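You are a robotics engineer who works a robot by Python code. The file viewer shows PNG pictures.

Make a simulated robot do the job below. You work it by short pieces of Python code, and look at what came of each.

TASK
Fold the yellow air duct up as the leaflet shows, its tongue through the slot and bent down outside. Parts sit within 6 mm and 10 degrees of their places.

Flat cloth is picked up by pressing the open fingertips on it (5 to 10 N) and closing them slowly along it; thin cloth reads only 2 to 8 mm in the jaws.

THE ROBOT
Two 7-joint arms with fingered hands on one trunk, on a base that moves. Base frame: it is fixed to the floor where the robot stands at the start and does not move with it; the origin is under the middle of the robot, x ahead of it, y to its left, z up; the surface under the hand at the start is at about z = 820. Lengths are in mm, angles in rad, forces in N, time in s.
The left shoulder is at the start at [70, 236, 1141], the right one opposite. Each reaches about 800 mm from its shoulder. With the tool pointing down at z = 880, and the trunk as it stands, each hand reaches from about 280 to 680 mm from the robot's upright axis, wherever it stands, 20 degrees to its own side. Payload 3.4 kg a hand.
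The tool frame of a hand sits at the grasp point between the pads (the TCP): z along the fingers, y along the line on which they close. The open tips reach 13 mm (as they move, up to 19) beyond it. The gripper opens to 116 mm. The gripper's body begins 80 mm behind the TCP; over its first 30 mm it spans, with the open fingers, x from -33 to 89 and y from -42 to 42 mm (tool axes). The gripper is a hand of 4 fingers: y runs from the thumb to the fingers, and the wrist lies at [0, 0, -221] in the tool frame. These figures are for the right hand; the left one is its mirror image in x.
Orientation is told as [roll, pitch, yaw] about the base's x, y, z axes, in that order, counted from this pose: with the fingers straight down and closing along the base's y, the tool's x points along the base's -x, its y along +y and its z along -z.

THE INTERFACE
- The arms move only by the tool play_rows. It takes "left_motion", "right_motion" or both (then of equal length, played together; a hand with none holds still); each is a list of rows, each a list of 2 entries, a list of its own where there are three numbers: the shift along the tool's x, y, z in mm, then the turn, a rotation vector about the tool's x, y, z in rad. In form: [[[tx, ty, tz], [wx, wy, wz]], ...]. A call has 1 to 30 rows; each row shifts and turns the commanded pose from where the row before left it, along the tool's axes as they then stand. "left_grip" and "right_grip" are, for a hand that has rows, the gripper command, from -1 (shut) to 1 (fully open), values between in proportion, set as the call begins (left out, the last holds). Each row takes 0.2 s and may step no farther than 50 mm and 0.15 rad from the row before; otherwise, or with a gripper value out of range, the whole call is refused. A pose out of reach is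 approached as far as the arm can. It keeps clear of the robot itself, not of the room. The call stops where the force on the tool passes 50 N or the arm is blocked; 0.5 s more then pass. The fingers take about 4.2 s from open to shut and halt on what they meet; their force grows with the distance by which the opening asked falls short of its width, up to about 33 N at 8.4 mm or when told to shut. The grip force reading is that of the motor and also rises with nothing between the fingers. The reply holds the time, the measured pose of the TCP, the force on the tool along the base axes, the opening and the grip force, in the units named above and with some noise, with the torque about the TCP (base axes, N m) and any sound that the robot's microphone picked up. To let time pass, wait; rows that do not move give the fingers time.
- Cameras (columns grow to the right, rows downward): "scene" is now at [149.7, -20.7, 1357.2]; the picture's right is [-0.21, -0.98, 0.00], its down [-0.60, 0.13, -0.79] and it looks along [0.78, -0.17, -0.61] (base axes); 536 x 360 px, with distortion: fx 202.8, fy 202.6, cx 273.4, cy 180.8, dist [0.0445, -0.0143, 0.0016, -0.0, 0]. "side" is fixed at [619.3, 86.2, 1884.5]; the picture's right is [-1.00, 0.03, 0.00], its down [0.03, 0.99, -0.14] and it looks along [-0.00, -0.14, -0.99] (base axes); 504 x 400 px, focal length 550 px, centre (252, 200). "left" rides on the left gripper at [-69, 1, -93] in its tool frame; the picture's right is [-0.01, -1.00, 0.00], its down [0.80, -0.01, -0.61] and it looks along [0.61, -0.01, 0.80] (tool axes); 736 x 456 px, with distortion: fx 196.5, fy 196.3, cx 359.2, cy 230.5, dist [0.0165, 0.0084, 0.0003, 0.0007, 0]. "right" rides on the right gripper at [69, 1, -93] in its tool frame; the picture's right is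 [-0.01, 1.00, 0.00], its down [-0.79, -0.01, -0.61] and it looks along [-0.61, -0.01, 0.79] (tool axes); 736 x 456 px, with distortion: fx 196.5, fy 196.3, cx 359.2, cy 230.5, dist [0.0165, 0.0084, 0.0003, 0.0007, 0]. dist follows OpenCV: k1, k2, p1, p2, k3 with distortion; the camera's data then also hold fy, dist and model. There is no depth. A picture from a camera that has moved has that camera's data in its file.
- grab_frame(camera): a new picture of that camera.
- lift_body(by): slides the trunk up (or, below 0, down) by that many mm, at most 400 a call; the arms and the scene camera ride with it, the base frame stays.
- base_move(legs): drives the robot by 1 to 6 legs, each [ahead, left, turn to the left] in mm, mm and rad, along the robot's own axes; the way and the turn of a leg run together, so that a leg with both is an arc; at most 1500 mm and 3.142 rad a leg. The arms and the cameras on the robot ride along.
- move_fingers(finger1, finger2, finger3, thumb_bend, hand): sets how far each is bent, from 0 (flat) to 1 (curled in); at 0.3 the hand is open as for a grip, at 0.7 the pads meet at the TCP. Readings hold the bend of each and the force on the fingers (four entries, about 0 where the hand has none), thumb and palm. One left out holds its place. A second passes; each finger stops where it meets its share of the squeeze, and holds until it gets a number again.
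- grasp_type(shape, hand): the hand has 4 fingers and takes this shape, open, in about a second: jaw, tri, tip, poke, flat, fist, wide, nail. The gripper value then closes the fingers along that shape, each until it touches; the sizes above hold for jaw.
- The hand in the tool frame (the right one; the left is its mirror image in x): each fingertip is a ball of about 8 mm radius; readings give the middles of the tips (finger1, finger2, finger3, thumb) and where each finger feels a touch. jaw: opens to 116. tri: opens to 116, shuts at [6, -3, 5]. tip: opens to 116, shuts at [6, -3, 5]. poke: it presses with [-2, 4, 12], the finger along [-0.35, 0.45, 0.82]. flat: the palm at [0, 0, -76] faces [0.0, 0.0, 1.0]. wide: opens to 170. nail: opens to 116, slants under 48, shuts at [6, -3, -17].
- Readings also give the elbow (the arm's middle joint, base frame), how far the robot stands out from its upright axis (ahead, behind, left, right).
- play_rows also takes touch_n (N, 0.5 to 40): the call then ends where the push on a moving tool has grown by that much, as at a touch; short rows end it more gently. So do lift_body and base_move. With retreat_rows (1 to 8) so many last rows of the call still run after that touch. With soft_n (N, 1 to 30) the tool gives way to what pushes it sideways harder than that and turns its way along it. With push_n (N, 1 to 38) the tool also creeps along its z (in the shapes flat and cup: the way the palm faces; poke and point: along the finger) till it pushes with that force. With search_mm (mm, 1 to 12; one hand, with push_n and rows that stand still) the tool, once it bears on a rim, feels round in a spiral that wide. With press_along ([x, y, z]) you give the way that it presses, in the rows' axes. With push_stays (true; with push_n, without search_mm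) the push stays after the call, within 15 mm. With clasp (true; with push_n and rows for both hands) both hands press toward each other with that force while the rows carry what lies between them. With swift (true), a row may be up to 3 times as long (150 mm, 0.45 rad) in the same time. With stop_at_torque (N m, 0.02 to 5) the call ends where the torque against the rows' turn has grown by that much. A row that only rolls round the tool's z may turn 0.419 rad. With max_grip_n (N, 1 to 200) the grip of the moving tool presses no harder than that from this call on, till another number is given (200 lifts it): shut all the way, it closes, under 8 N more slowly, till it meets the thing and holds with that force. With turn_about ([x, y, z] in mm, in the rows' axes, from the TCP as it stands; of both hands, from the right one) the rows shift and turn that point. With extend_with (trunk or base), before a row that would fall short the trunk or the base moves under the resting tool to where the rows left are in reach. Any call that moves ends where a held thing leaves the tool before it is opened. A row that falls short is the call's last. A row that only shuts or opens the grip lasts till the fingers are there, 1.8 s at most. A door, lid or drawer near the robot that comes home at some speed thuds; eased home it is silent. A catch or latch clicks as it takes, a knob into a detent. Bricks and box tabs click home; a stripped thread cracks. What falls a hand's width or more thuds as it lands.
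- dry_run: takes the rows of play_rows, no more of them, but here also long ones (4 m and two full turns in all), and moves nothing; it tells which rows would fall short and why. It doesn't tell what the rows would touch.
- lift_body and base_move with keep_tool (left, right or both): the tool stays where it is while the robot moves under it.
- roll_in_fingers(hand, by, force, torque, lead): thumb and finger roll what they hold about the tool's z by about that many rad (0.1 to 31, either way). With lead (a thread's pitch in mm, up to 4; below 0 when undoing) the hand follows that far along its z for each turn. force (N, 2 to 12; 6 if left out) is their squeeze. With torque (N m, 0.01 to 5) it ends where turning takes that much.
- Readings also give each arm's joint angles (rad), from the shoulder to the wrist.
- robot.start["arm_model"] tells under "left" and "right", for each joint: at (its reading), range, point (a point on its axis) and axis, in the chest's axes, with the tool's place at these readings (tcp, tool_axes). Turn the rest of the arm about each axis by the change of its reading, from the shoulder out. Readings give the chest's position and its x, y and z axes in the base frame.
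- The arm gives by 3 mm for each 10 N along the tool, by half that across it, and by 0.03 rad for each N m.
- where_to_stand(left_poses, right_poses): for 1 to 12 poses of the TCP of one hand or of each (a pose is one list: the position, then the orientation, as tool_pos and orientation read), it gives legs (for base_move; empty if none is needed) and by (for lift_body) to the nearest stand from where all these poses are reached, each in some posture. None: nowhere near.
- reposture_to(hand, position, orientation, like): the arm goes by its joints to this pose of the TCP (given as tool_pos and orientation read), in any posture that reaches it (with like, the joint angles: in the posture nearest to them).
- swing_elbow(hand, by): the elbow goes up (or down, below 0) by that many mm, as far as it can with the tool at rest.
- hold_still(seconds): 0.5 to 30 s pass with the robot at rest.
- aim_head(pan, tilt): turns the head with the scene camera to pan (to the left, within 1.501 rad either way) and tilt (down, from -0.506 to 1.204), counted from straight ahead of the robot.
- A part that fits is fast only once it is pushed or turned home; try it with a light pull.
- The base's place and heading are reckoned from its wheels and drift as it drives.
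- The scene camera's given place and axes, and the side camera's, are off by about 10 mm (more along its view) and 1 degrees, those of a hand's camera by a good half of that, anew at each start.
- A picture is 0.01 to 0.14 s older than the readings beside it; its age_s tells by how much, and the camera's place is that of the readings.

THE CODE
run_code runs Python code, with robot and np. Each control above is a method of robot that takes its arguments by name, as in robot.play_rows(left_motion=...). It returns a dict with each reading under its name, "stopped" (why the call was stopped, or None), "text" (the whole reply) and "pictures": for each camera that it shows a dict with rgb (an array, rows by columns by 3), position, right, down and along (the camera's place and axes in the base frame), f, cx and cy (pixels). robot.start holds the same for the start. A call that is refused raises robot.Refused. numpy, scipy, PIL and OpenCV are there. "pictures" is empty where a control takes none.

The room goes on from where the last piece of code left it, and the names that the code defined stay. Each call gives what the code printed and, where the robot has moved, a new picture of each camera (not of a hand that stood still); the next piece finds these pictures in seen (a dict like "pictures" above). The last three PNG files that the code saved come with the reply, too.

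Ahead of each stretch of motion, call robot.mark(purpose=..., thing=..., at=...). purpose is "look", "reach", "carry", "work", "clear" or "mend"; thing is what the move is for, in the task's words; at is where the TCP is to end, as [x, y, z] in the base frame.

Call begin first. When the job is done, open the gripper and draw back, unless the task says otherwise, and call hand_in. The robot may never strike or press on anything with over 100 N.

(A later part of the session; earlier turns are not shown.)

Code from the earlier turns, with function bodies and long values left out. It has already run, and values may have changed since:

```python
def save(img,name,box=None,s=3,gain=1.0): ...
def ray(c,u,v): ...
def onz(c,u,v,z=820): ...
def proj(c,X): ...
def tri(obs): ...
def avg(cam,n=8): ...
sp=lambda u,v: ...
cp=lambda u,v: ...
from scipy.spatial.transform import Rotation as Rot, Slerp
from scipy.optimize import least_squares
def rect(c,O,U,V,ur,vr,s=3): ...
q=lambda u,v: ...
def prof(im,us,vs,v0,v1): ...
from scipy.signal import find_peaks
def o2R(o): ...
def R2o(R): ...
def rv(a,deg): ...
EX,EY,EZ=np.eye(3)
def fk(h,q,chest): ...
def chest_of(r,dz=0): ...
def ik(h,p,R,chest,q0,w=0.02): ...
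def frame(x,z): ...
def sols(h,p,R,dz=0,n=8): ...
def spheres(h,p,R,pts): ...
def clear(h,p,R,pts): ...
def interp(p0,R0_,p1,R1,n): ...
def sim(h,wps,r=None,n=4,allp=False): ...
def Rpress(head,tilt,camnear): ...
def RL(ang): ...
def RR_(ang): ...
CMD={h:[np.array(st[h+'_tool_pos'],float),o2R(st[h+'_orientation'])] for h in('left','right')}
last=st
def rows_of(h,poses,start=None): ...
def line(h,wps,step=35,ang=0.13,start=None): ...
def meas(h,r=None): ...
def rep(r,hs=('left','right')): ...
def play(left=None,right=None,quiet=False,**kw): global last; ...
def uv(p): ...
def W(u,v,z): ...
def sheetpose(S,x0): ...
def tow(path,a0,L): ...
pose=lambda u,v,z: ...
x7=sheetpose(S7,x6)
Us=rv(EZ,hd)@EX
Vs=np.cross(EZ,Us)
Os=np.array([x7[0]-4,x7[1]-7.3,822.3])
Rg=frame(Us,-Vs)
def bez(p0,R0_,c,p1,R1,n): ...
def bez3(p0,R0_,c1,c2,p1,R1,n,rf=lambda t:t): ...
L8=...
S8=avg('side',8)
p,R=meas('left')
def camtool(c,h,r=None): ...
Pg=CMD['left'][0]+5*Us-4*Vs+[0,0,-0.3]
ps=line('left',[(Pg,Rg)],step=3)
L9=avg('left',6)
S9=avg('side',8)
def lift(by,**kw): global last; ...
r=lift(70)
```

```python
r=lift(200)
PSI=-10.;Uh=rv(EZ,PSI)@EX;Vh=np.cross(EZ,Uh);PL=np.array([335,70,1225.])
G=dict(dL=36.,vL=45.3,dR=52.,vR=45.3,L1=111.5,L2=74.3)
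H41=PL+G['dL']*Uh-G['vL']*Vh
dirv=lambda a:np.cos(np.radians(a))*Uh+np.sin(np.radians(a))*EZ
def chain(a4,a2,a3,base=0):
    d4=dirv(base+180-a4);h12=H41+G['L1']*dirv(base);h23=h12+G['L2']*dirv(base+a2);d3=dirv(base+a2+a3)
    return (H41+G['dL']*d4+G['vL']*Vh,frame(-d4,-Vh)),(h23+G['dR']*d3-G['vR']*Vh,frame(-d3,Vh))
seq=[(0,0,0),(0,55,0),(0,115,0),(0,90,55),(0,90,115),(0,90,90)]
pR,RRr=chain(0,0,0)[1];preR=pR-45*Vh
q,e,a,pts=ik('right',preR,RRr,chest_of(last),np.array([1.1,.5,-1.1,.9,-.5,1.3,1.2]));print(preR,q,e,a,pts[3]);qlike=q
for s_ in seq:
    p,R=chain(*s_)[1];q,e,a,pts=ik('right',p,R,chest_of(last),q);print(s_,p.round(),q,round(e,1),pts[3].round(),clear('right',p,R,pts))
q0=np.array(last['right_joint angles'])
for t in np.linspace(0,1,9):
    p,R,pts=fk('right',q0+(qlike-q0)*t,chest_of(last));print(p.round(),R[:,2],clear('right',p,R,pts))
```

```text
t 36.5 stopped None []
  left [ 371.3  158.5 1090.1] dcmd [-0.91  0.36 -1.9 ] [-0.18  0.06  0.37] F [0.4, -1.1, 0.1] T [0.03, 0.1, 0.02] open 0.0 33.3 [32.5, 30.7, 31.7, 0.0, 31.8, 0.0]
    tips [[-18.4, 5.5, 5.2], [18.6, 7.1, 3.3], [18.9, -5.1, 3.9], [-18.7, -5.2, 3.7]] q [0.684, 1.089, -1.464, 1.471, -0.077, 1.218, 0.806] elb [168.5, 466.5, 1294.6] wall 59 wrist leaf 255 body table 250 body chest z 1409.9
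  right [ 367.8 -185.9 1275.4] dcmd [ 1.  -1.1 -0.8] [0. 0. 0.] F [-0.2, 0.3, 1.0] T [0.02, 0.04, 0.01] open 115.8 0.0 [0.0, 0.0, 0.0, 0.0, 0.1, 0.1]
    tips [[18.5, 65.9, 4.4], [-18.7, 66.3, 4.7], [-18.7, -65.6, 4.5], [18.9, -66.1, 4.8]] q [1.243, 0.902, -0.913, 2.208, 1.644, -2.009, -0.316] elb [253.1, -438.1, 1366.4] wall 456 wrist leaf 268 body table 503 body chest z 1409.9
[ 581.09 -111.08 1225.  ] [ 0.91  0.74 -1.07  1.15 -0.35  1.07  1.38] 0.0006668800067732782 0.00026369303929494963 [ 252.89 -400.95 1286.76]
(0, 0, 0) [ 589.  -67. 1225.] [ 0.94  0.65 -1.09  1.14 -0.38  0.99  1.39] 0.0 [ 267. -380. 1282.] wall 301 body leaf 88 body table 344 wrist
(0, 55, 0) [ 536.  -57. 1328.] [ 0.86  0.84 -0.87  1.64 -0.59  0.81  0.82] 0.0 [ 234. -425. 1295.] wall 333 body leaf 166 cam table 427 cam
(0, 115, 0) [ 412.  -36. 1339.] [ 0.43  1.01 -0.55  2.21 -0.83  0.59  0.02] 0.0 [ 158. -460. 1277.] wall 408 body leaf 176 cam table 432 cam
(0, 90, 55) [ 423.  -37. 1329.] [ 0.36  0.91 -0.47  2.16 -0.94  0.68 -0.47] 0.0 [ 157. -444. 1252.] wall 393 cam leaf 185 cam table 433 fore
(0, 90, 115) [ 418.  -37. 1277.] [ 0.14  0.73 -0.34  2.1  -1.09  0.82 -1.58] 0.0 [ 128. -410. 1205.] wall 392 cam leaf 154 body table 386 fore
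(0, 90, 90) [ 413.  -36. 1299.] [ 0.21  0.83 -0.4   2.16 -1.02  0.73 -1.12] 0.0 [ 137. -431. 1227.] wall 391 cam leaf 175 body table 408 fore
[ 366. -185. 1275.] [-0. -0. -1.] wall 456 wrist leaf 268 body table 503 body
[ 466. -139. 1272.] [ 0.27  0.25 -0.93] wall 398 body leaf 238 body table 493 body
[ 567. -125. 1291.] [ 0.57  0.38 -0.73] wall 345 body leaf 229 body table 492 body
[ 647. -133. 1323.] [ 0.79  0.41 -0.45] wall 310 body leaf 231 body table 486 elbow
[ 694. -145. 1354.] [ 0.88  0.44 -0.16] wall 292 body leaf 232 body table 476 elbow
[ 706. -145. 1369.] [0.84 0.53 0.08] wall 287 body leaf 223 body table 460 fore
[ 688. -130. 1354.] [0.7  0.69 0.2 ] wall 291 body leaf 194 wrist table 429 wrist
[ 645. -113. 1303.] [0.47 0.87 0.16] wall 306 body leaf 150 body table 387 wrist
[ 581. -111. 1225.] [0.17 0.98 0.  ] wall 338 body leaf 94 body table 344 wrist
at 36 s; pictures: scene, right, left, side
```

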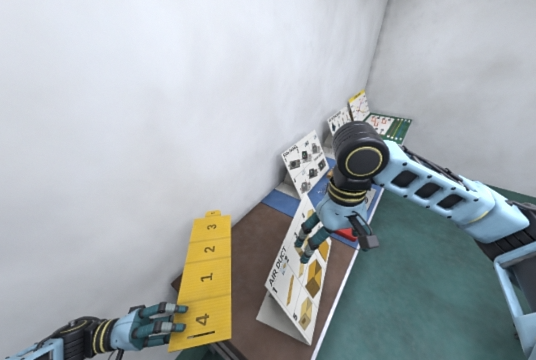

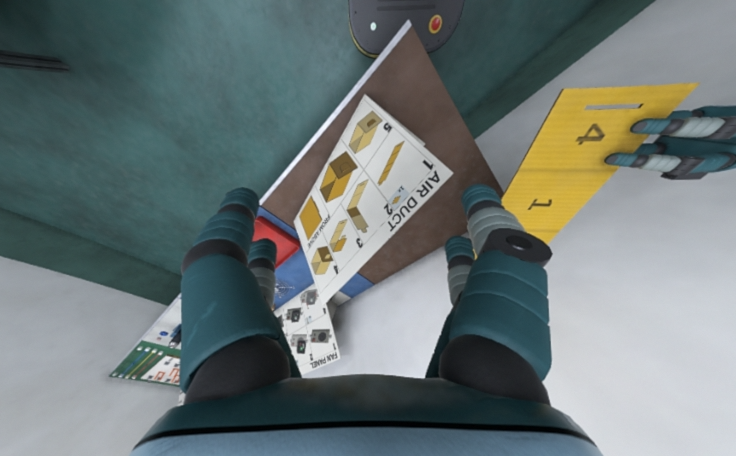

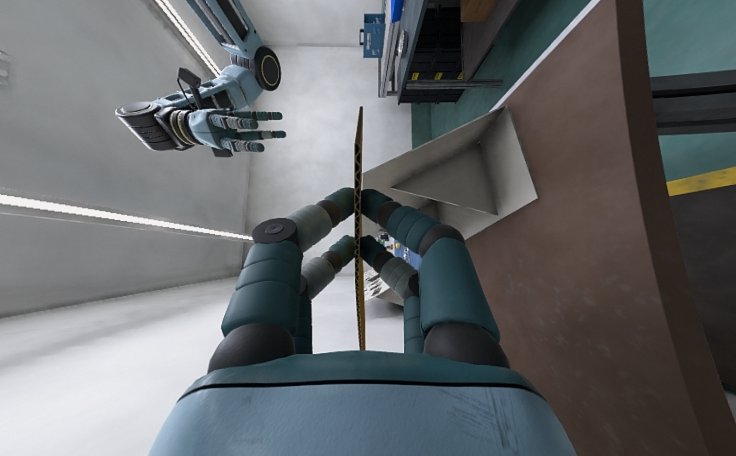

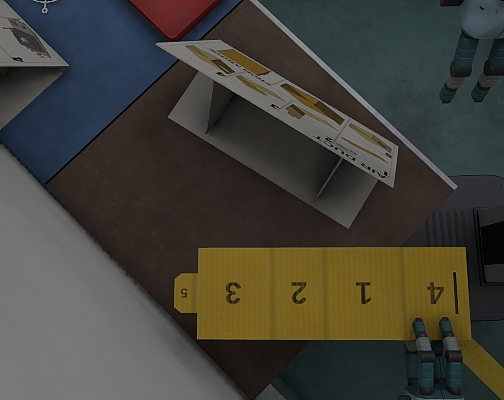

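```python
PL=np.array([355,70,1220.]);H41=PL+G['dL']*Uh-G['vL']*Vh
pR,RRr=chain(0,0,0)[1];preR=pR-50*Vh+[0,0,12]
robot.mark(purpose='reach',thing='panel 3 of the air duct, right edge',at=pR.tolist())
last=robot.reposture_to(hand='right',position=preR.tolist(),orientation=R2o(RRr).tolist(),like=qlike.tolist())
CMD['right']=[preR,RRr];rep(last,['right'])
if not last['stopped']:
    robot.mark(purpose='carry',thing='yellow air duct sheet, to the right hand',at=PL.tolist())
    pL,RLl=chain(0,0,0)[0]
    ps=bez(*CMD['left'],[368,140,1205],pL,RLl,12)
    r=play(left=ps,right=[tuple(CMD['right'])],right_grip=0.0)
    S10=avg('side');C10=avg('scene');R10=avg('right');L10=avg('left')
    save(np.rot90(R10['rgb'],1),'a.png',None,1.8);save(S10['rgb'],'b.png',None,2.5,1.8)
```

```text
t 40.0 stopped None []
  right [ 601.3 -115.3 1231.3] dcmd [ 1.07  0.71 -0.7 ] [-0.03  0.06 -0.03] F [0.8, -0.1, 0.4] T [-0.02, -0.01, 0.04] open 115.9 0.2 [0.0, 0.0, 0.1, 0.0, 0.0, 0.0]
    tips [[18.5, 65.9, 4.4], [-18.7, 66.3, 4.7], [-18.7, -65.6, 4.5], [18.9, -66.1, 4.8]] q [0.969, 0.677, -1.075, 1.026, -0.361, 1.134, 1.391] elb [263.9, -390.0, 1294.3] wall 326 body leaf 98 body table 353 wrist chest z 1412.4
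t 43.5 stopped None []
  left [ 353.8   68.  1219.4] dcmd [-1.2 -2.  -0.6] [-0.34 -0.23  0.34] F [0.5, 0.3, -0.3] T [0.03, 0.02, 0.0] open 0.0 32.6 [32.0, 33.0, 34.4, 0.1, 30.8, 0.1]
    tips [[-18.4, 5.5, 5.2], [19.0, 6.0, 4.3], [18.9, -5.1, 3.9], [-18.6, -6.0, 4.0]] q [0.874, 1.166, -1.396, 1.939, -0.183, 0.958, 1.15] elb [177.2, 473.5, 1330.9] wall 114 wrist leaf 202 body table 353 body chest z 1412.4
  right [ 600.4 -116.8 1231.9] dcmd [ 0.17 -0.79 -0.1 ] [-0.03  0.06 -0.03] F [-0.7, 0.0, -0.5] T [0.0, 0.04, -0.02] open 57.2 0.0 [0.0, 0.0, 0.0, 0.1, 0.0, 0.1]
    tips [[18.4, 37.4, 4.9], [-18.1, 37.0, 5.3], [-18.5, -37.1, 4.9], [18.6, -36.6, 5.7]] q [0.965, 0.684, -1.073, 1.038, -0.361, 1.129, 1.393] elb [264.3, -388.6, 1291.5] wall 327 body leaf 99 body table 353 wrist chest z 1412.4
at 43 s; pictures: scene, right, left, side, a.png, b.png
```

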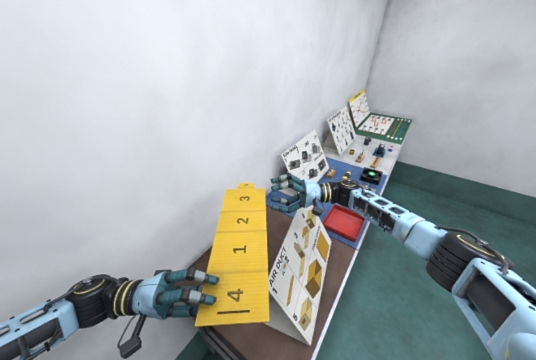

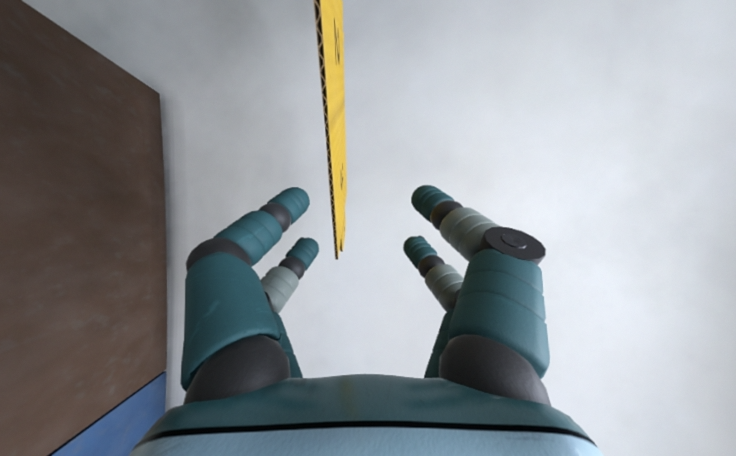

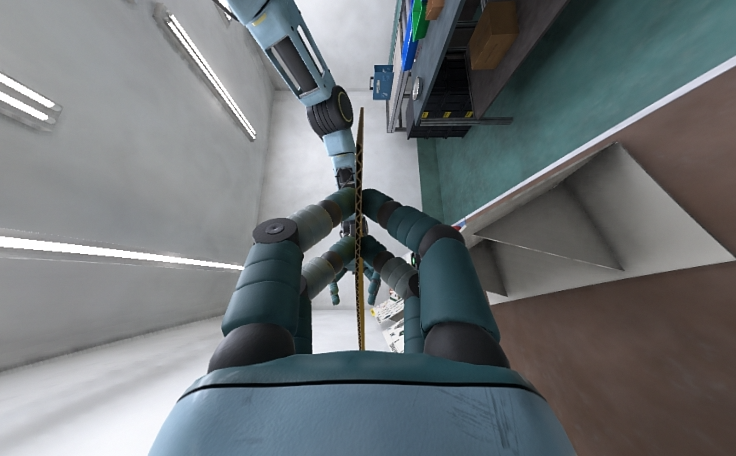

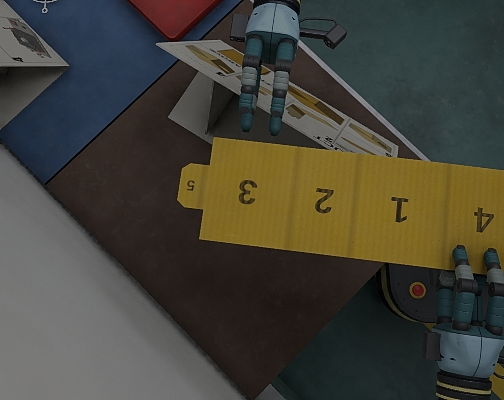

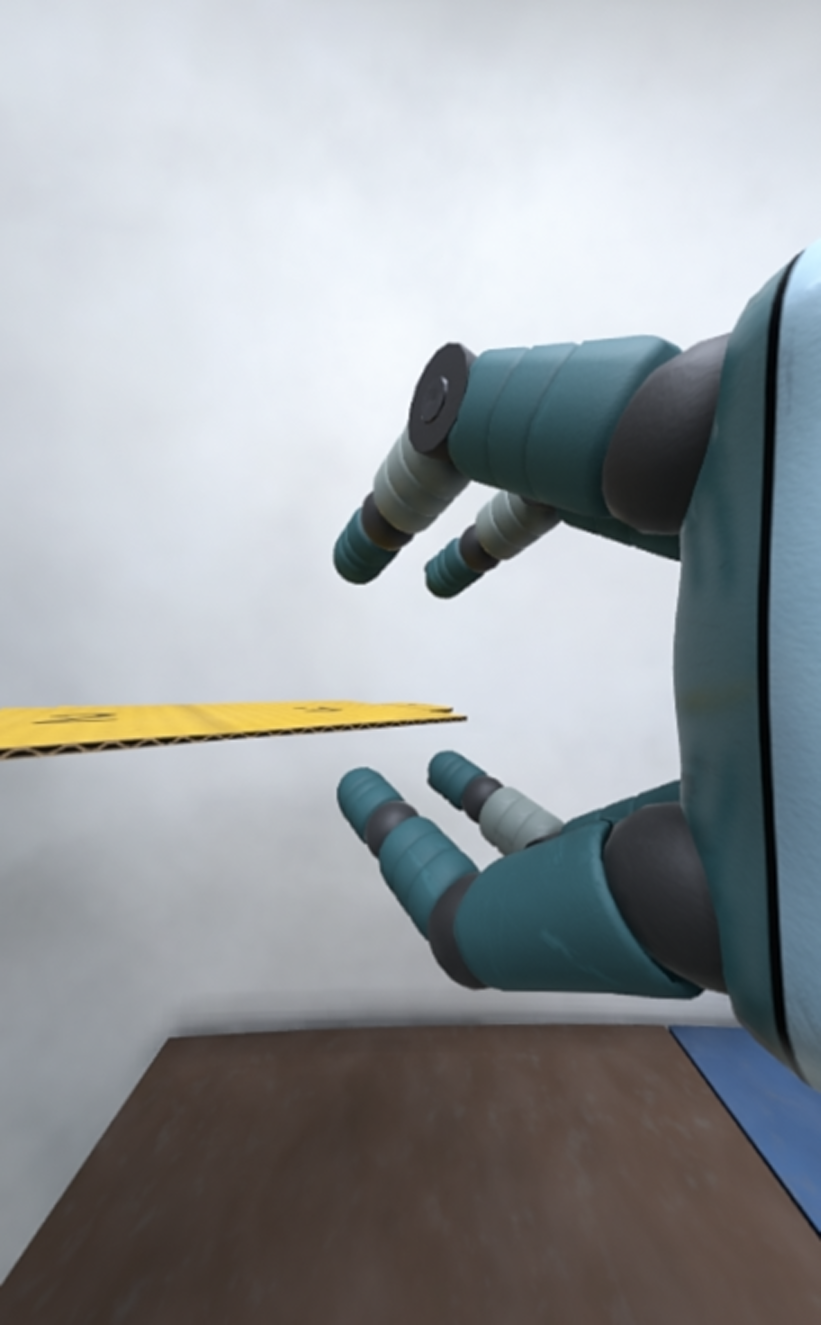

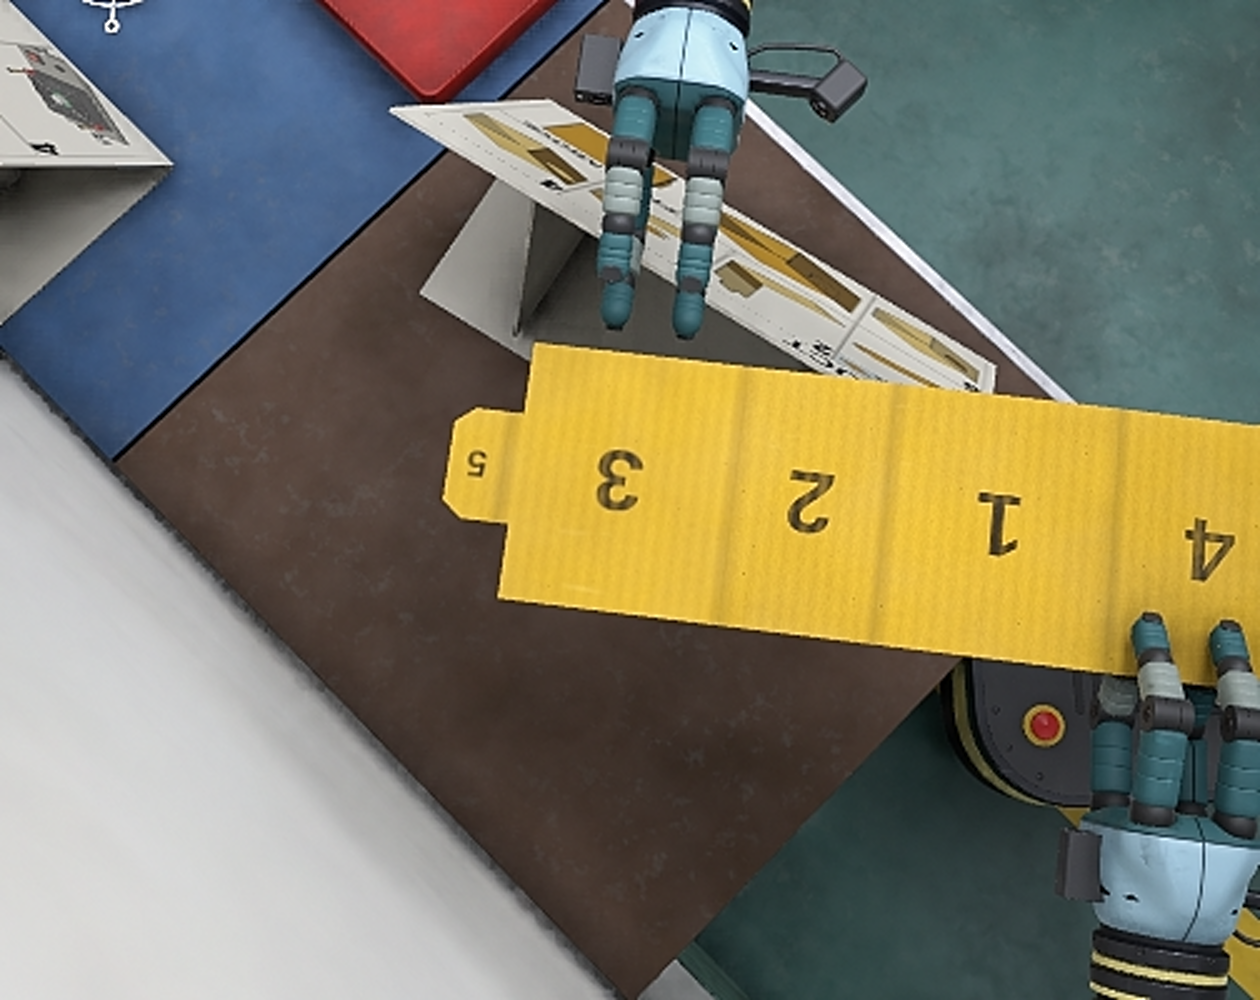

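```python
for h,pxs in(('right',[(614,272),(692,281),(616,314),(687,321)]),('left',[(1149,629),(1226,637)])):
    p,R=meas(h);T=[p+R@np.array(t) for t in last[h+'_fingertips']]
    idx=[1,0,2,3] if h=='right' else [1,0]
    for i,px in zip(idx,pxs): print(h,T[i],onz(S10,*sp(*px),T[i][2])-T[i])
for px in((534,343),(498,598),(745,365),(718,625),(897,384),(873,645),(1119,409),(1107,673)):
    X=onz(S10,*sp(*px),1217)-H41;print(px,X@Uh,X@Vh)
robot.mark(purpose='reach',thing='panel 3 of the air duct, right edge',at=pR.tolist())
pg=pR+[0,0,-2]-1*Uh
r=play(right=bez(*CMD['right'],pg-25*Vh,pg,RRr,5),right_grip=-0.45)
S11=avg('side');R11=avg('right');save(S11['rgb'],'b.png',None,2.5,1.8)
```

```text
right [ 619.19 -114.71 1268.88] [1.33 4.4  0.  ]
right [ 583.18 -108.75 1269.31] [1.37 4.09 0.  ]
right [ 619.43 -115.22 1194.78] [0.91 3.78 0.  ]
right [ 583.04 -107.97 1195.31] [0.76 1.63 0.  ]
left [ 371.78   60.61 1225.52] [-1.31  0.43  0.  ]
left [ 334.77   65.99 1224.83] [-1.03  0.05  0.  ]
(534, 343) 294.07916951473754 -60.51095328209251
(498, 598) 292.1982517500381 67.82978134387749
(745, 365) 188.33757858908933 -64.17237029372775
(718, 625) 184.6289165057753 65.75429133684031
(897, 384) 112.28964725720219 -65.20589263657146
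(873, 645) 109.14911641138072 64.76640594768521
(1119, 409) 1.8977921733802392 -68.09450206133063
(1107, 673) -4.11292970359537 62.236458316384315
t 44.9 stopped None []
  right [ 608.9  -66.  1218.5] dcmd [0.98 0.59 0.5 ] [-0.04  0.06  0.03] F [0.6, 0.4, 0.9] T [0.02, -0.01, 0.01] open 32.0 0.0 [0.1, 0.0, 0.0, 0.0, 0.1, 0.0]
    tips [[19.3, 22.8, 5.4], [-18.8, 23.2, 5.9], [-18.7, -24.5, 4.2], [19.0, -23.9, 4.8]] q [0.969, 0.565, -1.094, 0.991, -0.386, 1.059, 1.372] elb [281.3, -359.6, 1285.7] wall 286 body leaf 81 body table 339 wrist chest z 1412.4
at 45 s; pictures: scene, right, side, b.png
```

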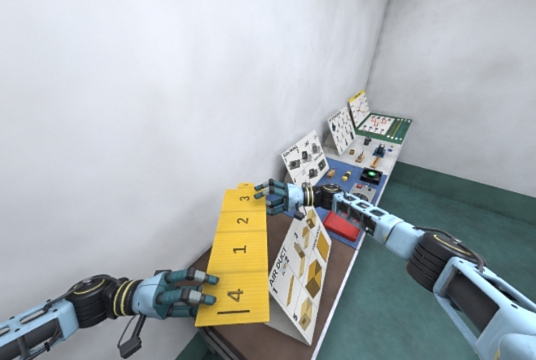

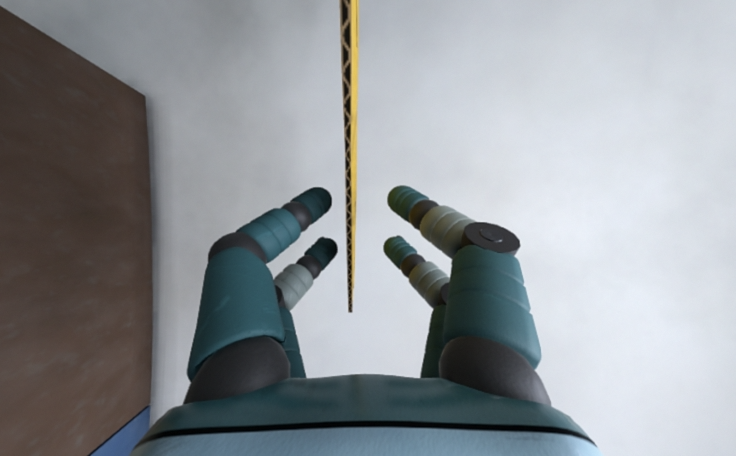

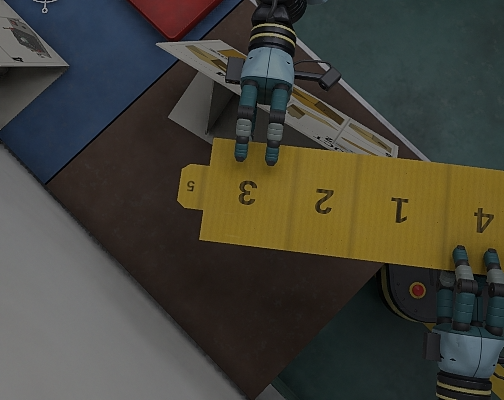

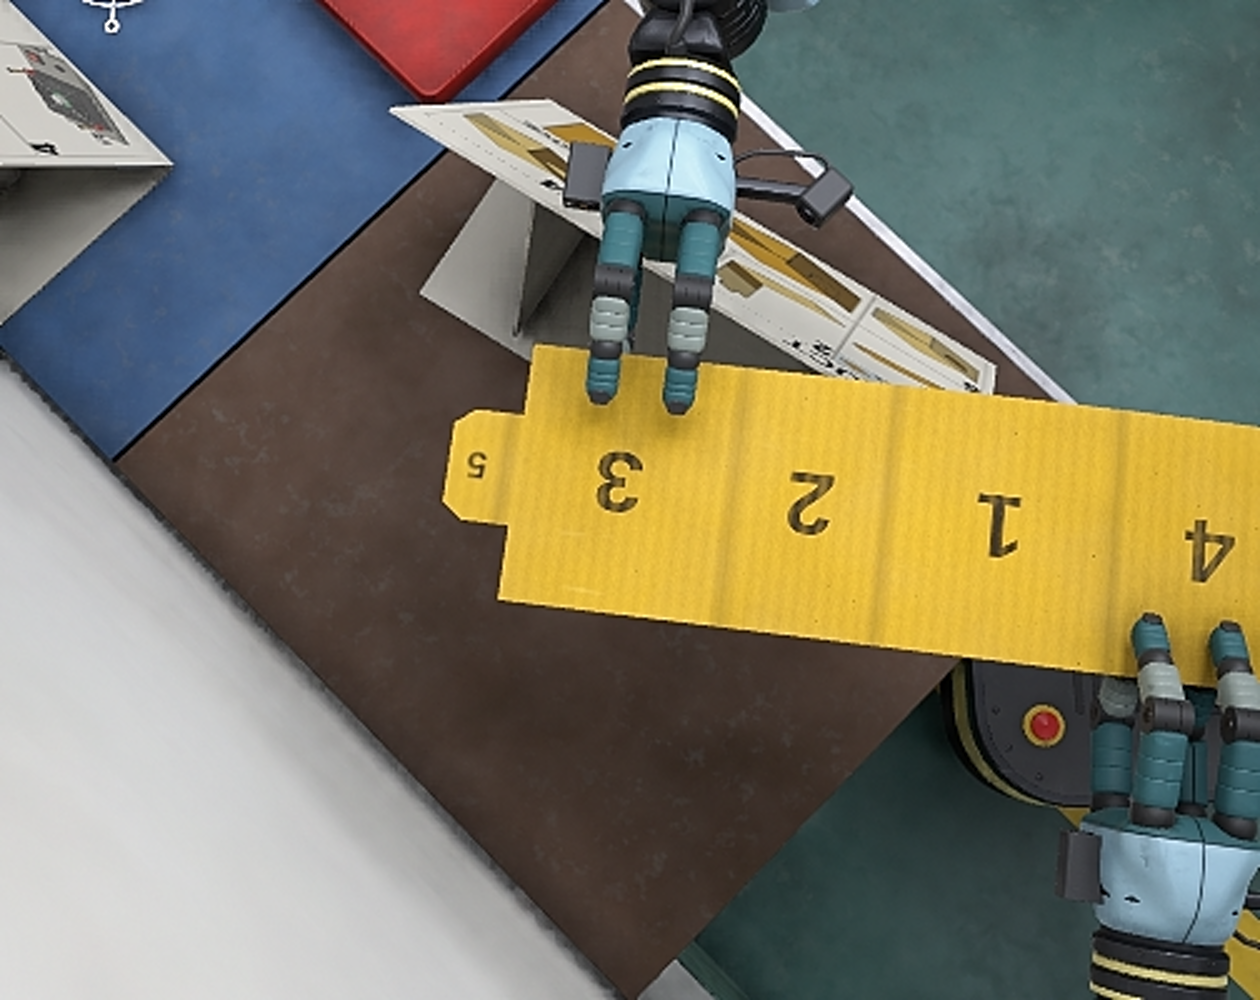

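```python
pg2=pg+1.5*Vh+[0,0,0.5];Rg2=rv(EZ,0.4)@RRr
r=play(right=[(pg2,Rg2)]*7,right_grip=-1);rep(r)
S12=avg('side',10);R12=avg('right',10);L12=avg('left',10);C12=avg('scene',10);r12=last
im,us,vs=rect(S12,H41+[0,0,1],rv(EZ,1.3)@Uh,rv(EZ,1.3)@Vh,(-70,340),(-100,100),3)
save(im,'a.png',None,1,1.8)
p=prof(im,us,vs,22,32)+prof(im,us,vs,-35,-25)
i,_=find_peaks(-p,prominence=7);print(us[i])
p2=prof(im,us,vs,-20,-10)+prof(im,us,vs,10,18)
i,_=find_peaks(-p2,prominence=7);print(us[i])
for pp in (prof(im,us,vs,35,58),p2):
    g=np.abs(np.gradient(pp));i,_=find_peaks(g,height=8);print('edges',us[i])
for a,b in((10,30),(120,140),(275,290),(300,312)):
    pv=im[:,(us>a)&(us<b),1].mean(1)-im[:,(us>a)&(us<b),2].mean(1);g=np.abs(np.gradient(pv));i,_=find_peaks(g,height=4);print(a,b,vs[i])
```

```text
t 46.8 stopped None []
  right [ 608.4  -65.5 1218.8] dcmd [ 0.22 -0.38  0.3 ] [-0.03  0.12  0.2 ] F [0.3, 0.3, -1.1] T [0.02, -0.05, -0.03] open 2.2 32.7 [28.1, 27.0, 26.4, 0.1, 28.9, 0.1]
    tips [[18.3, 5.0, 3.7], [-18.9, 4.1, 3.8], [-18.4, -7.7, 2.9], [19.6, -6.9, 2.9]] q [0.974, 0.56, -1.098, 0.981, -0.386, 1.072, 1.372] elb [283.3, -360.7, 1286.6] wall 286 body leaf 82 body table 339 wrist chest z 1412.4
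t 46.8 stopped None []
  left [ 353.8   68.2 1219.4] dcmd [-1.2 -1.8 -0.6] [-0.34 -0.23  0.34] F [0.7, -1.1, -0.5] T [-0.04, 0.0, -0.05] open 0.0 33.0 [32.1, 33.0, 34.0, 0.1, 31.1, 0.0]
    tips [[-18.4, 5.5, 5.2], [19.0, 6.0, 4.3], [18.9, -5.1, 3.9], [-18.6, -5.5, 4.4]] q [0.874, 1.164, -1.396, 1.939, -0.183, 0.96, 1.15] elb [177.2, 473.5, 1330.9] wall 115 wrist leaf 202 body table 353 body chest z 1412.4
  right [ 608.4  -65.5 1218.8] dcmd [ 0.22 -0.38  0.3 ] [-0.03  0.12  0.2 ] F [0.3, 0.3, -1.1] T [0.02, -0.05, -0.03] open 2.2 32.7 [28.1, 27.0, 26.4, 0.1, 28.9, 0.1]
    tips [[18.3, 5.0, 3.7], [-18.9, 4.1, 3.8], [-18.4, -7.7, 2.9], [19.6, -6.9, 2.9]] q [0.974, 0.56, -1.098, 0.981, -0.386, 1.072, 1.372] elb [283.3, -360.7, 1286.6] wall 286 body leaf 82 body table 339 wrist chest z 1412.4
[-56.   -18.    -0.67  14.33  21.    29.33  36.67  45.    52.33  68.    75.67  83.67  90.33  98.67 111.33 127.   135.   142.67 150.33 158.   165.33 173.
 185.67 197.33 220.   258.   280.67 288.33 295.33 315.67]
[-63.33 -55.67 -43.67 -39.67 -33.   -26.   -17.33  -0.    14.    21.    37.33  57.67  62.67  68.33  75.33  83.67  91.33  98.   111.   119.   127.   135.
 140.   145.33 165.33 174.   186.   197.   204.67 219.67 226.67 237.33 247.67 258.33 265.67 281.   288.33 299.67 314.67 328.33]
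edges [294.33]
edges [-44.67 -38.67  53.67  59.    66.33 137.67 158.67 232.   252.67 327.33]
10 30 [ 62.33 -68.  ]
120 140 [ 61.33 -68.33]
275 290 [ 60. -69.]
300 312 [ 23.33 -32.33]
at 47 s; pictures: scene, right, side, a.png
```

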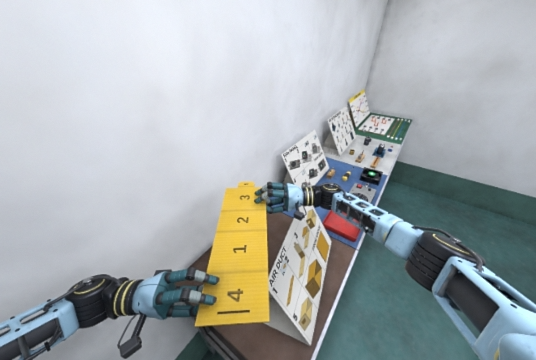

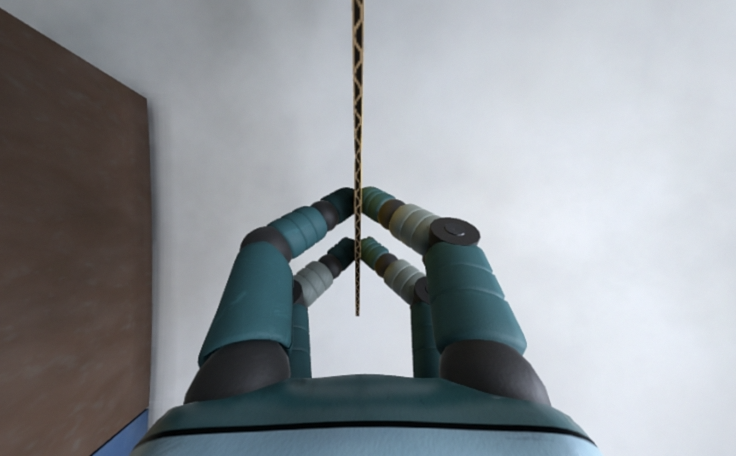

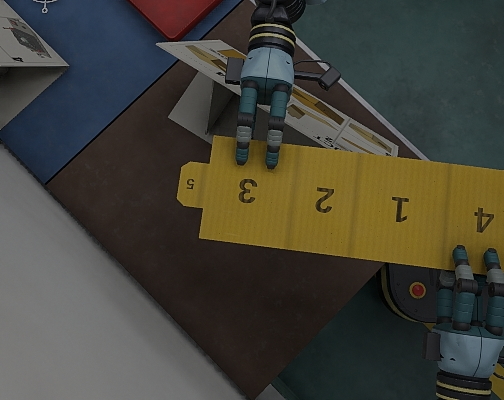

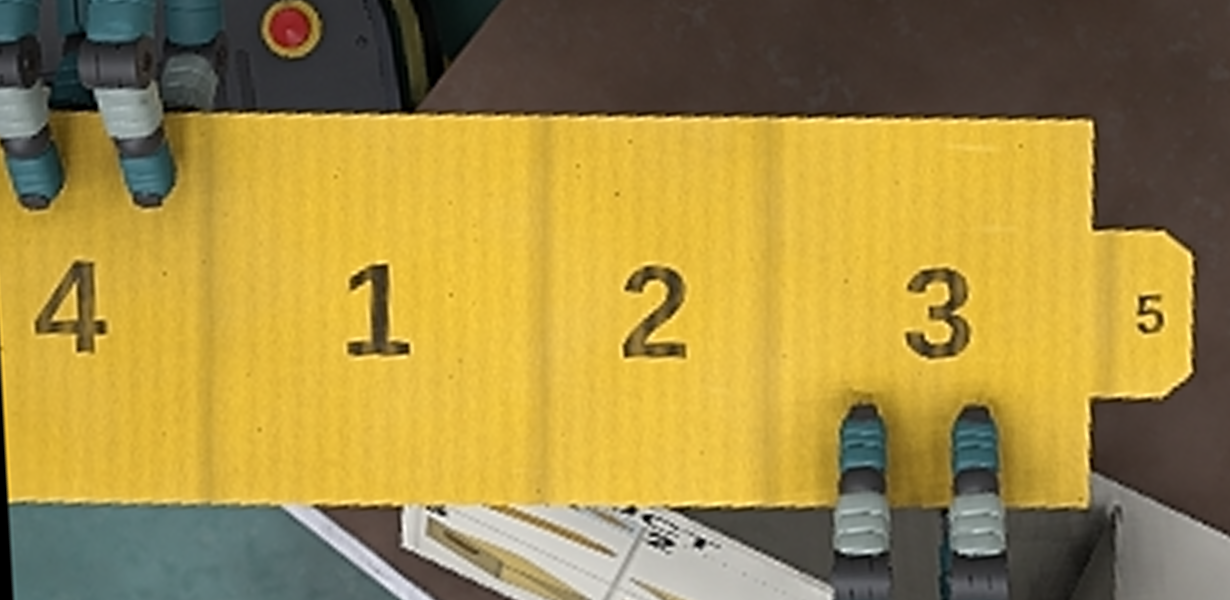

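```python
PSI=-9.8;Uh=rv(EZ,PSI)@EX;Vh=np.cross(EZ,Uh)
mL=meas('left')[0];H41=mL+36.3*Uh-45.5*Vh;H41[2]=1219.0
L1_,L2_=112.0,74.8
H12=H41+L1_*Uh;H23=H12+L2_*Uh+[0,0,-0.7]
C0_={h:[CMD[h][0].copy(),CMD[h][1].copy()] for h in CMD};M0_={h:meas(h) for h in CMD}
def about(pose,H,deg):
    Q=rv(-Vh,deg);return (H+Q@(pose[0]-H),Q@pose[1])
def chain(a4,a2,a3,base=0,src=None):
    s=src or C0_
    return about(s['left'],H41,base-a4),about(about(about(s['right'],H23,a3),H12,a2),H41,base)
ANG=np.zeros(4)
def angles(r=None):
    l=meas('left',r);rr=meas('right',r)
    def rel(a,b): return a[1].T@(b[0]-a[0]),a[1].T@b[1]
    def pitch(R,R0): return np.degrees(Rot.from_matrix(R@R0.T).as_rotvec()@(-Vh))
    pl=pitch(l[1],M0_['left'][1]);pr=pitch(rr[1],M0_['right'][1])
    def f(x):
        a,b=chain(*x,src=M0_);d=(b[0]-a[0])-(rr[0]-l[0])
        return [d@Uh,d[2],x[3]-x[0]-pl,x[3]+x[1]+x[2]-pr]
    return least_squares(f,ANG+[0,1,0,0]).x
def ftorq(r=None):
    r=r or last;o=[]
    for h in('left','right'):
        f=r[h+'_finger forces'];o.append(0.019*(f[0]-f[1]+f[2]-f[4]))
    return np.array(o)
def fold(*targets,step=5,**kw):
    global ANG
    xs=[];a=ANG
    for t in targets:
        t=np.array(list(t)+[0]*(4-len(t)),float);n=max(1,int(np.ceil(np.abs(t-a).max()/step)))
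        xs+=[a+(t-a)*k/n for k in range(1,n+1)];a=t
    cs=[chain(*x) for x in xs]
    r=play(left=[c[0] for c in cs],right=[c[1] for c in cs],**kw);ANG=a
    print('angles',angles(),'finger torque',ftorq().round(3).tolist(),'wrist torque',[round(float(np.array(r[h+'_torque'])@Vh),3) for h in('left','right')])
    return r
seq=[(0,20,0),(0,40,0),(0,60,0),(0,80,0),(0,100,0),(0,120,0),(0,90,0),(0,90,30),(0,90,60),(0,90,90),(0,90,120)]
print(robot.dry_run(right_motion=rows_of('right',[chain(*s)[1] for s in seq]))['text'])
print(ftorq())
robot.mark(purpose='work',thing='air duct, fold wall 2 up',at=chain(0,90,0)[1][0].tolist())
r=fold((0,35,0),step=4)
```

```text
every row is in reach
right fingertips at the last pose, as now bent (base frame): [[462.0, -36.0, 1274.0], [429.0, -30.0, 1256.0], [423.0, -30.0, 1266.0], [456.0, -36.0, 1284.0]]
[ 0.04 -0.03]
t 49.1 stopped None []
  left [ 353.2   68.4 1221. ] dcmd [-1.8 -1.6  1. ] [-0.57 -0.19  0.22] F [-4.5, 2.4, -1.6] T [-0.03, 0.09, -0.07] open 0.0 33.2 [31.8, 32.3, 35.0, 0.0, 30.3, 0.0]
    tips [[-18.4, 5.5, 5.2], [19.0, 6.0, 4.3], [18.9, -5.1, 3.9], [-19.3, -5.6, 4.1]] q [0.874, 1.166, -1.396, 1.939, -0.183, 0.963, 1.15] elb [177.2, 473.5, 1330.9] wall 114 wrist leaf 203 body table 354 body chest z 1412.4
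  right [ 586.3  -61.  1291.2] dcmd [0.12 0.32 0.88] [-0.02 -0.01 -0.2 ] F [4.7, -1.5, 0.9] T [0.05, -0.09, -0.09] open 2.8 33.2 [29.4, 30.0, 29.3, 0.1, 31.7, 0.1]
    tips [[19.8, 4.5, 4.2], [-18.7, 3.8, 3.0], [-18.4, -7.7, 2.9], [19.1, -7.7, 2.7]] q [0.96, 0.703, -0.983, 1.316, -0.504, 0.93, 0.997] elb [266.0, -394.6, 1297.4] wall 299 body leaf 144 cam table 408 cam chest z 1412.4
angles [-0.09 34.14  1.08 -0.09] finger torque [0.08, -0.057] wrist torque [0.084, -0.08]
at 49 s; pictures: scene, right, side
```

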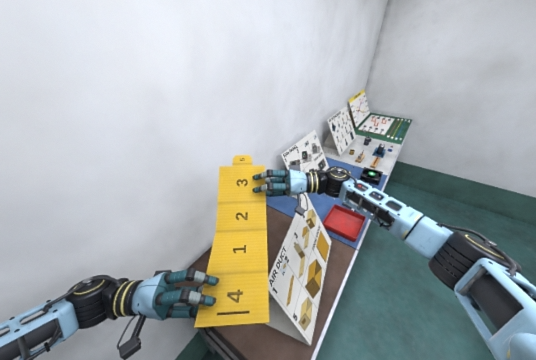

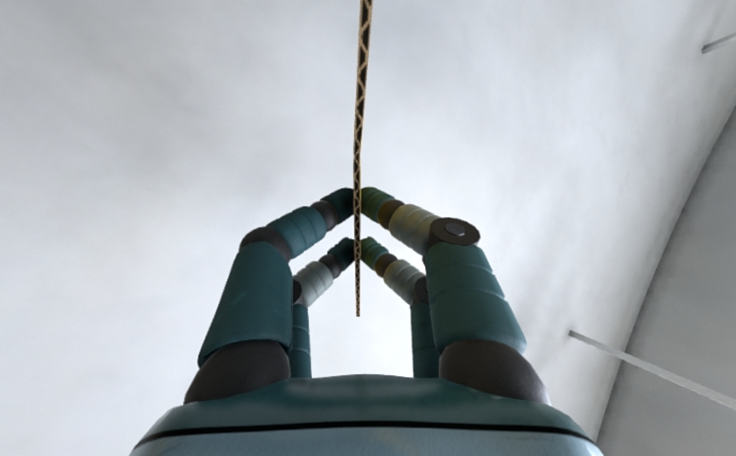

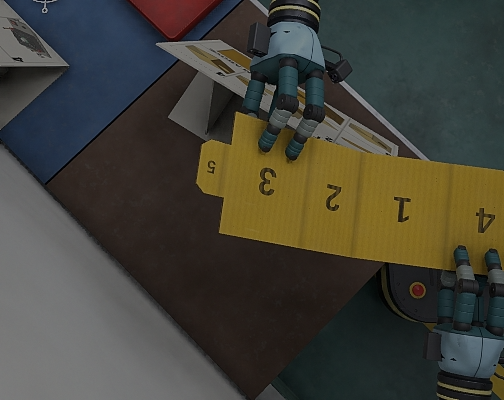

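```python
LOG=[]
def moments(r=None):
    r=r or last;x=angles(r)
    FL=np.array(r.get('left_mean force',r['left_contact_force']));FR=np.array(r.get('right_mean force',r['right_contact_force']))
    F=(FR-FL)/2   # sheet on the right hand
    h12=about((H12,np.eye(3)),H41,x[3])[0];h23=about(about((H23,np.eye(3)),H12,x[1]),H41,x[3])[0]
    pl,pr=meas('left',r)[0],meas('right',r)[0];ft=ftorq(r)
    out=[]
    for H in(H41,h12,h23):
        mR=ft[1]+np.cross((pr-H)/1000,F)@Vh;mLl=-(ft[0]+np.cross((pl-H)/1000,-F)@Vh)
        out.append((round(float(mR),3),round(float(mLl),3)))
    print('F(u,v,z)',np.array([F@Uh,F@Vh,F[2]]),'opening moments 41,12,23',out);LOG.append((x,out))
moments()
r=fold((0,100,0),(0,100,0),(0,100,0),(0,100,0),(0,100,0));moments()
save(avg('left',4)['rgb'],'a.png',(150,60,560,380),3,1.3)
```

```text
F(u,v,z) [ 4.86 -1.14  1.25] opening moments 41,12,23 [(0.026, -0.024), (0.167, 0.117), (0.044, -0.006)]
t 52.6 stopped None []
  left [ 353.2   69.5 1219.5] dcmd [-1.8 -0.5 -0.5] [-0.34 -0.23  0.23] F [-1.2, -0.3, -1.4] T [-0.01, 0.03, -0.09] open 0.0 32.9 [31.6, 32.5, 34.5, 0.1, 30.4, 0.1]
    tips [[-18.4, 5.5, 5.2], [19.0, 6.0, 4.3], [18.9, -5.1, 3.9], [-19.3, -5.6, 4.1]] q [0.876, 1.162, -1.396, 1.934, -0.183, 0.963, 1.152] elb [177.3, 474.9, 1329.6] wall 114 wrist leaf 203 body table 353 body chest z 1412.4
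  right [ 464.   -41.6 1343.1] dcmd [-0.03 -1.38  0.85] [ 0.15 -0.04  0.1 ] F [0.6, 0.2, 0.2] T [0.07, -0.06, 0.04] open 2.9 33.9 [29.5, 29.8, 28.9, 0.0, 31.5, 0.1]
    tips [[19.8, 4.5, 4.2], [-18.7, 3.8, 3.0], [-18.4, -7.7, 2.9], [19.1, -7.7, 2.7]] q [0.651, 0.963, -0.712, 2.005, -0.719, 0.654, 0.194] elb [191.9, -449.6, 1290.8] wall 374 body leaf 170 cam table 430 cam chest z 1412.4
angles [ 0.16 98.69  1.27  0.16] finger torque [0.061, -0.055] wrist torque [0.028, -0.047]
F(u,v,z) [ 0.91 -0.23  1.04] opening moments 41,12,23 [(-0.036, -0.022), (0.08, 0.094), (0.001, 0.016)]
at 53 s; pictures: scene, right, side, a.png
```

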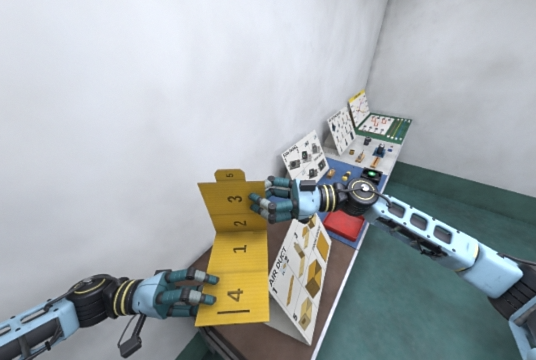

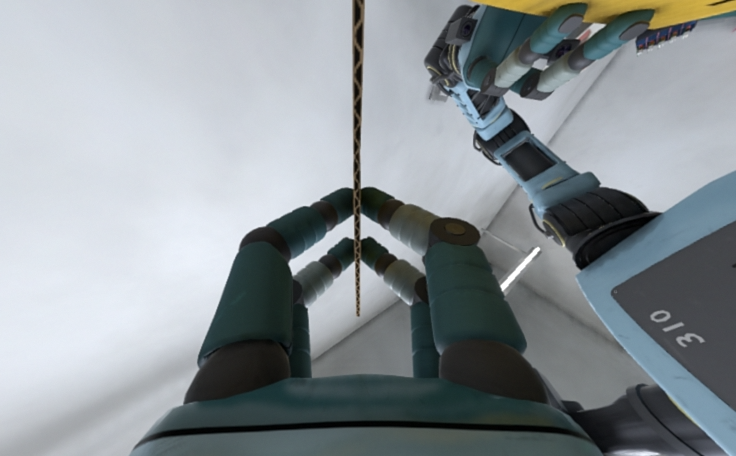

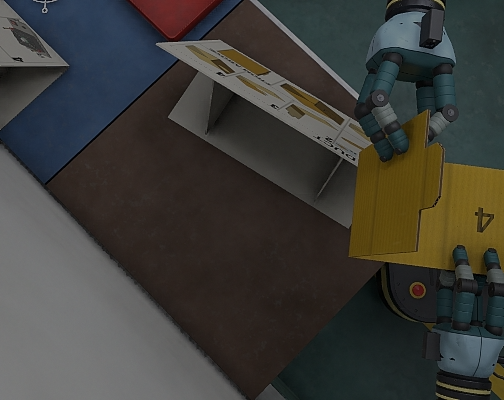

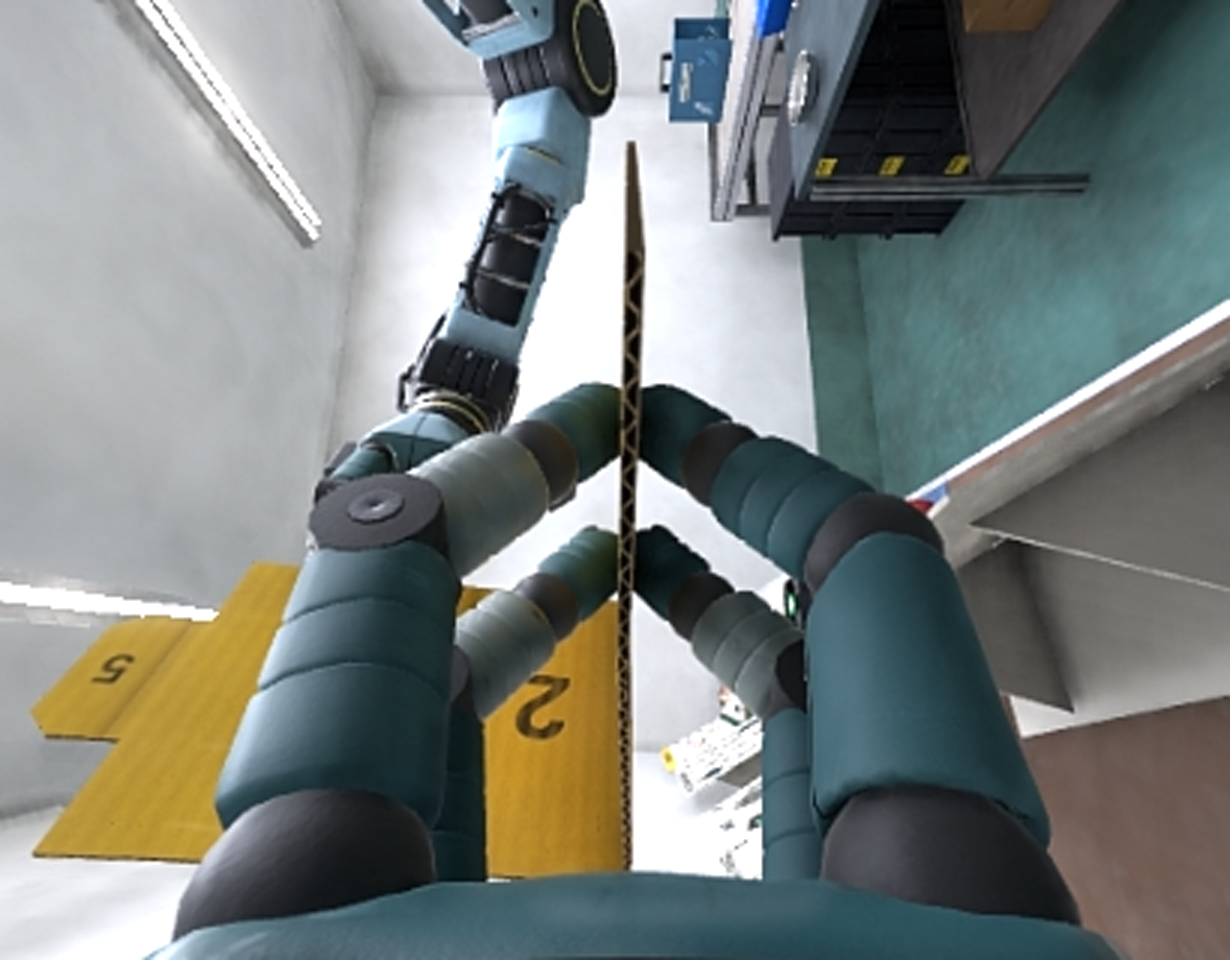

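```python
print([k for k in last if 'mean' in k],last.get('left_mean force'),last.get('right_mean force'))
t=(0,91,0)
r=fold(t,t,t,t,t,t,step=4.5);moments();print(last.get('left_mean force'),last.get('right_mean force'))
```

```text
['left_mean force', 'right_mean force'] [-0.88, 0.53, -1.36] [0.84, -0.24, 0.72]
t 54.1 stopped None []
  left [ 353.2   69.3 1219.4] dcmd [-1.8 -0.7 -0.6] [-0.35 -0.29  0.22] F [-0.7, -0.7, -1.4] T [0.0, 0.05, -0.09] open 0.0 33.2 [31.9, 32.4, 34.3, 0.0, 30.5, 0.1]
    tips [[-18.4, 5.5, 5.2], [19.0, 6.0, 4.3], [18.9, -5.1, 3.9], [-19.3, -5.6, 4.1]] q [0.876, 1.162, -1.396, 1.934, -0.183, 0.963, 1.152] elb [177.3, 474.9, 1329.6] wall 114 wrist leaf 203 body table 353 body chest z 1412.4
  right [ 483.1  -45.8 1343.8] dcmd [-0.19 -2.26 -0.25] [0.05 0.17 0.3 ] F [0.3, 0.4, 0.3] T [0.1, -0.03, 0.0] open 2.9 33.4 [29.9, 29.6, 29.7, 0.1, 30.5, 0.1]
    tips [[19.8, 4.5, 4.2], [-18.7, 3.8, 3.0], [-18.4, -7.7, 2.9], [18.5, -7.1, 3.0]] q [0.726, 0.935, -0.754, 1.915, -0.688, 0.698, 0.33] elb [205.7, -449.3, 1290.2] wall 363 body leaf 169 cam table 430 cam chest z 1412.4
angles [-0.35 90.34  0.89 -0.29] finger torque [0.063, -0.01] wrist torque [0.049, -0.013]
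F(u,v,z) [0.67 0.75 0.55] opening moments 41,12,23 [(0.012, -0.042), (0.075, 0.021), (0.025, -0.029)]
[-0.8, -0.64, -0.52] [0.77, 0.62, 0.59]
at 54 s; pictures: scene, right, side
```

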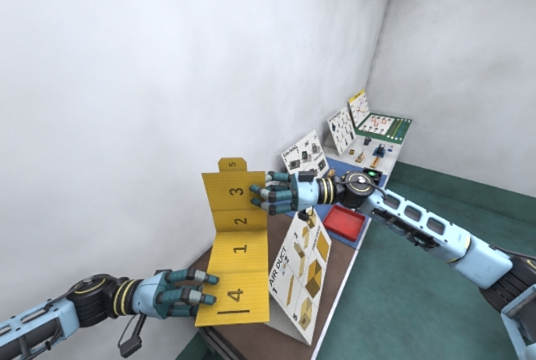

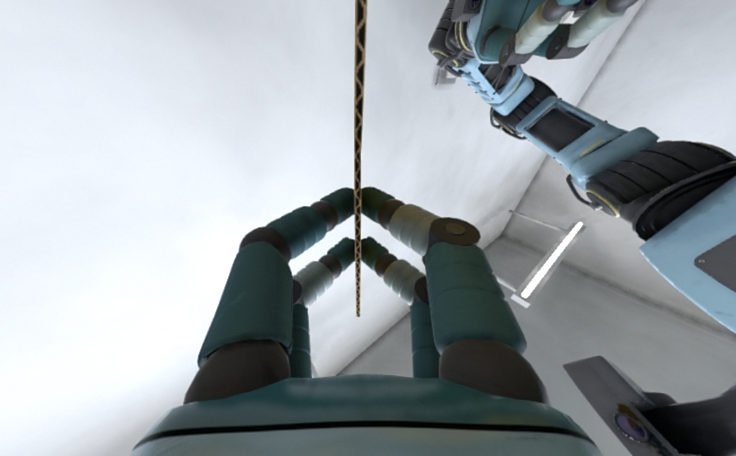

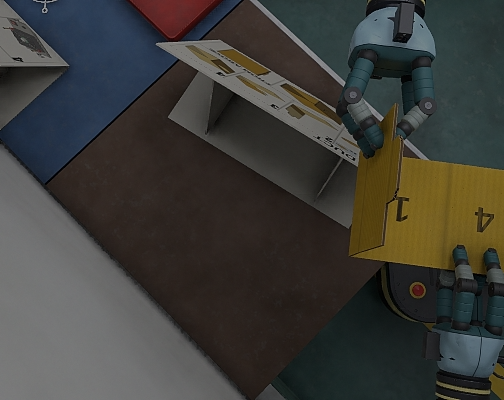

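```python
def hold(s=2):
    global last
    last=robot.hold_still(seconds=s);print(last['t'],last.get('left_mean force'),last.get('right_mean force'),last['left_torque'],last['right_torque'],ftorq().round(3).tolist());moments()
hold(2);hold(2)
```

```text
56.1 [-0.52, -0.52, -0.59] [0.59, 0.38, 0.52] [0.0, 0.06, -0.15] [0.14, -0.02, -0.03] [0.066, -0.013]
F(u,v,z) [0.47 0.54 0.55] opening moments 41,12,23 [(-0.016, -0.046), (0.047, 0.017), (0.012, -0.018)]
58.1 [-0.5, -0.62, -0.95] [0.52, 0.43, 0.56] [-0.01, 0.03, -0.16] [0.14, -0.03, 0.02] [0.067, -0.011]
F(u,v,z) [0.41 0.6  0.76] opening moments 41,12,23 [(-0.043, -0.038), (0.042, 0.047), (0.011, 0.016)]
at 58 s; pictures: scene, side
```

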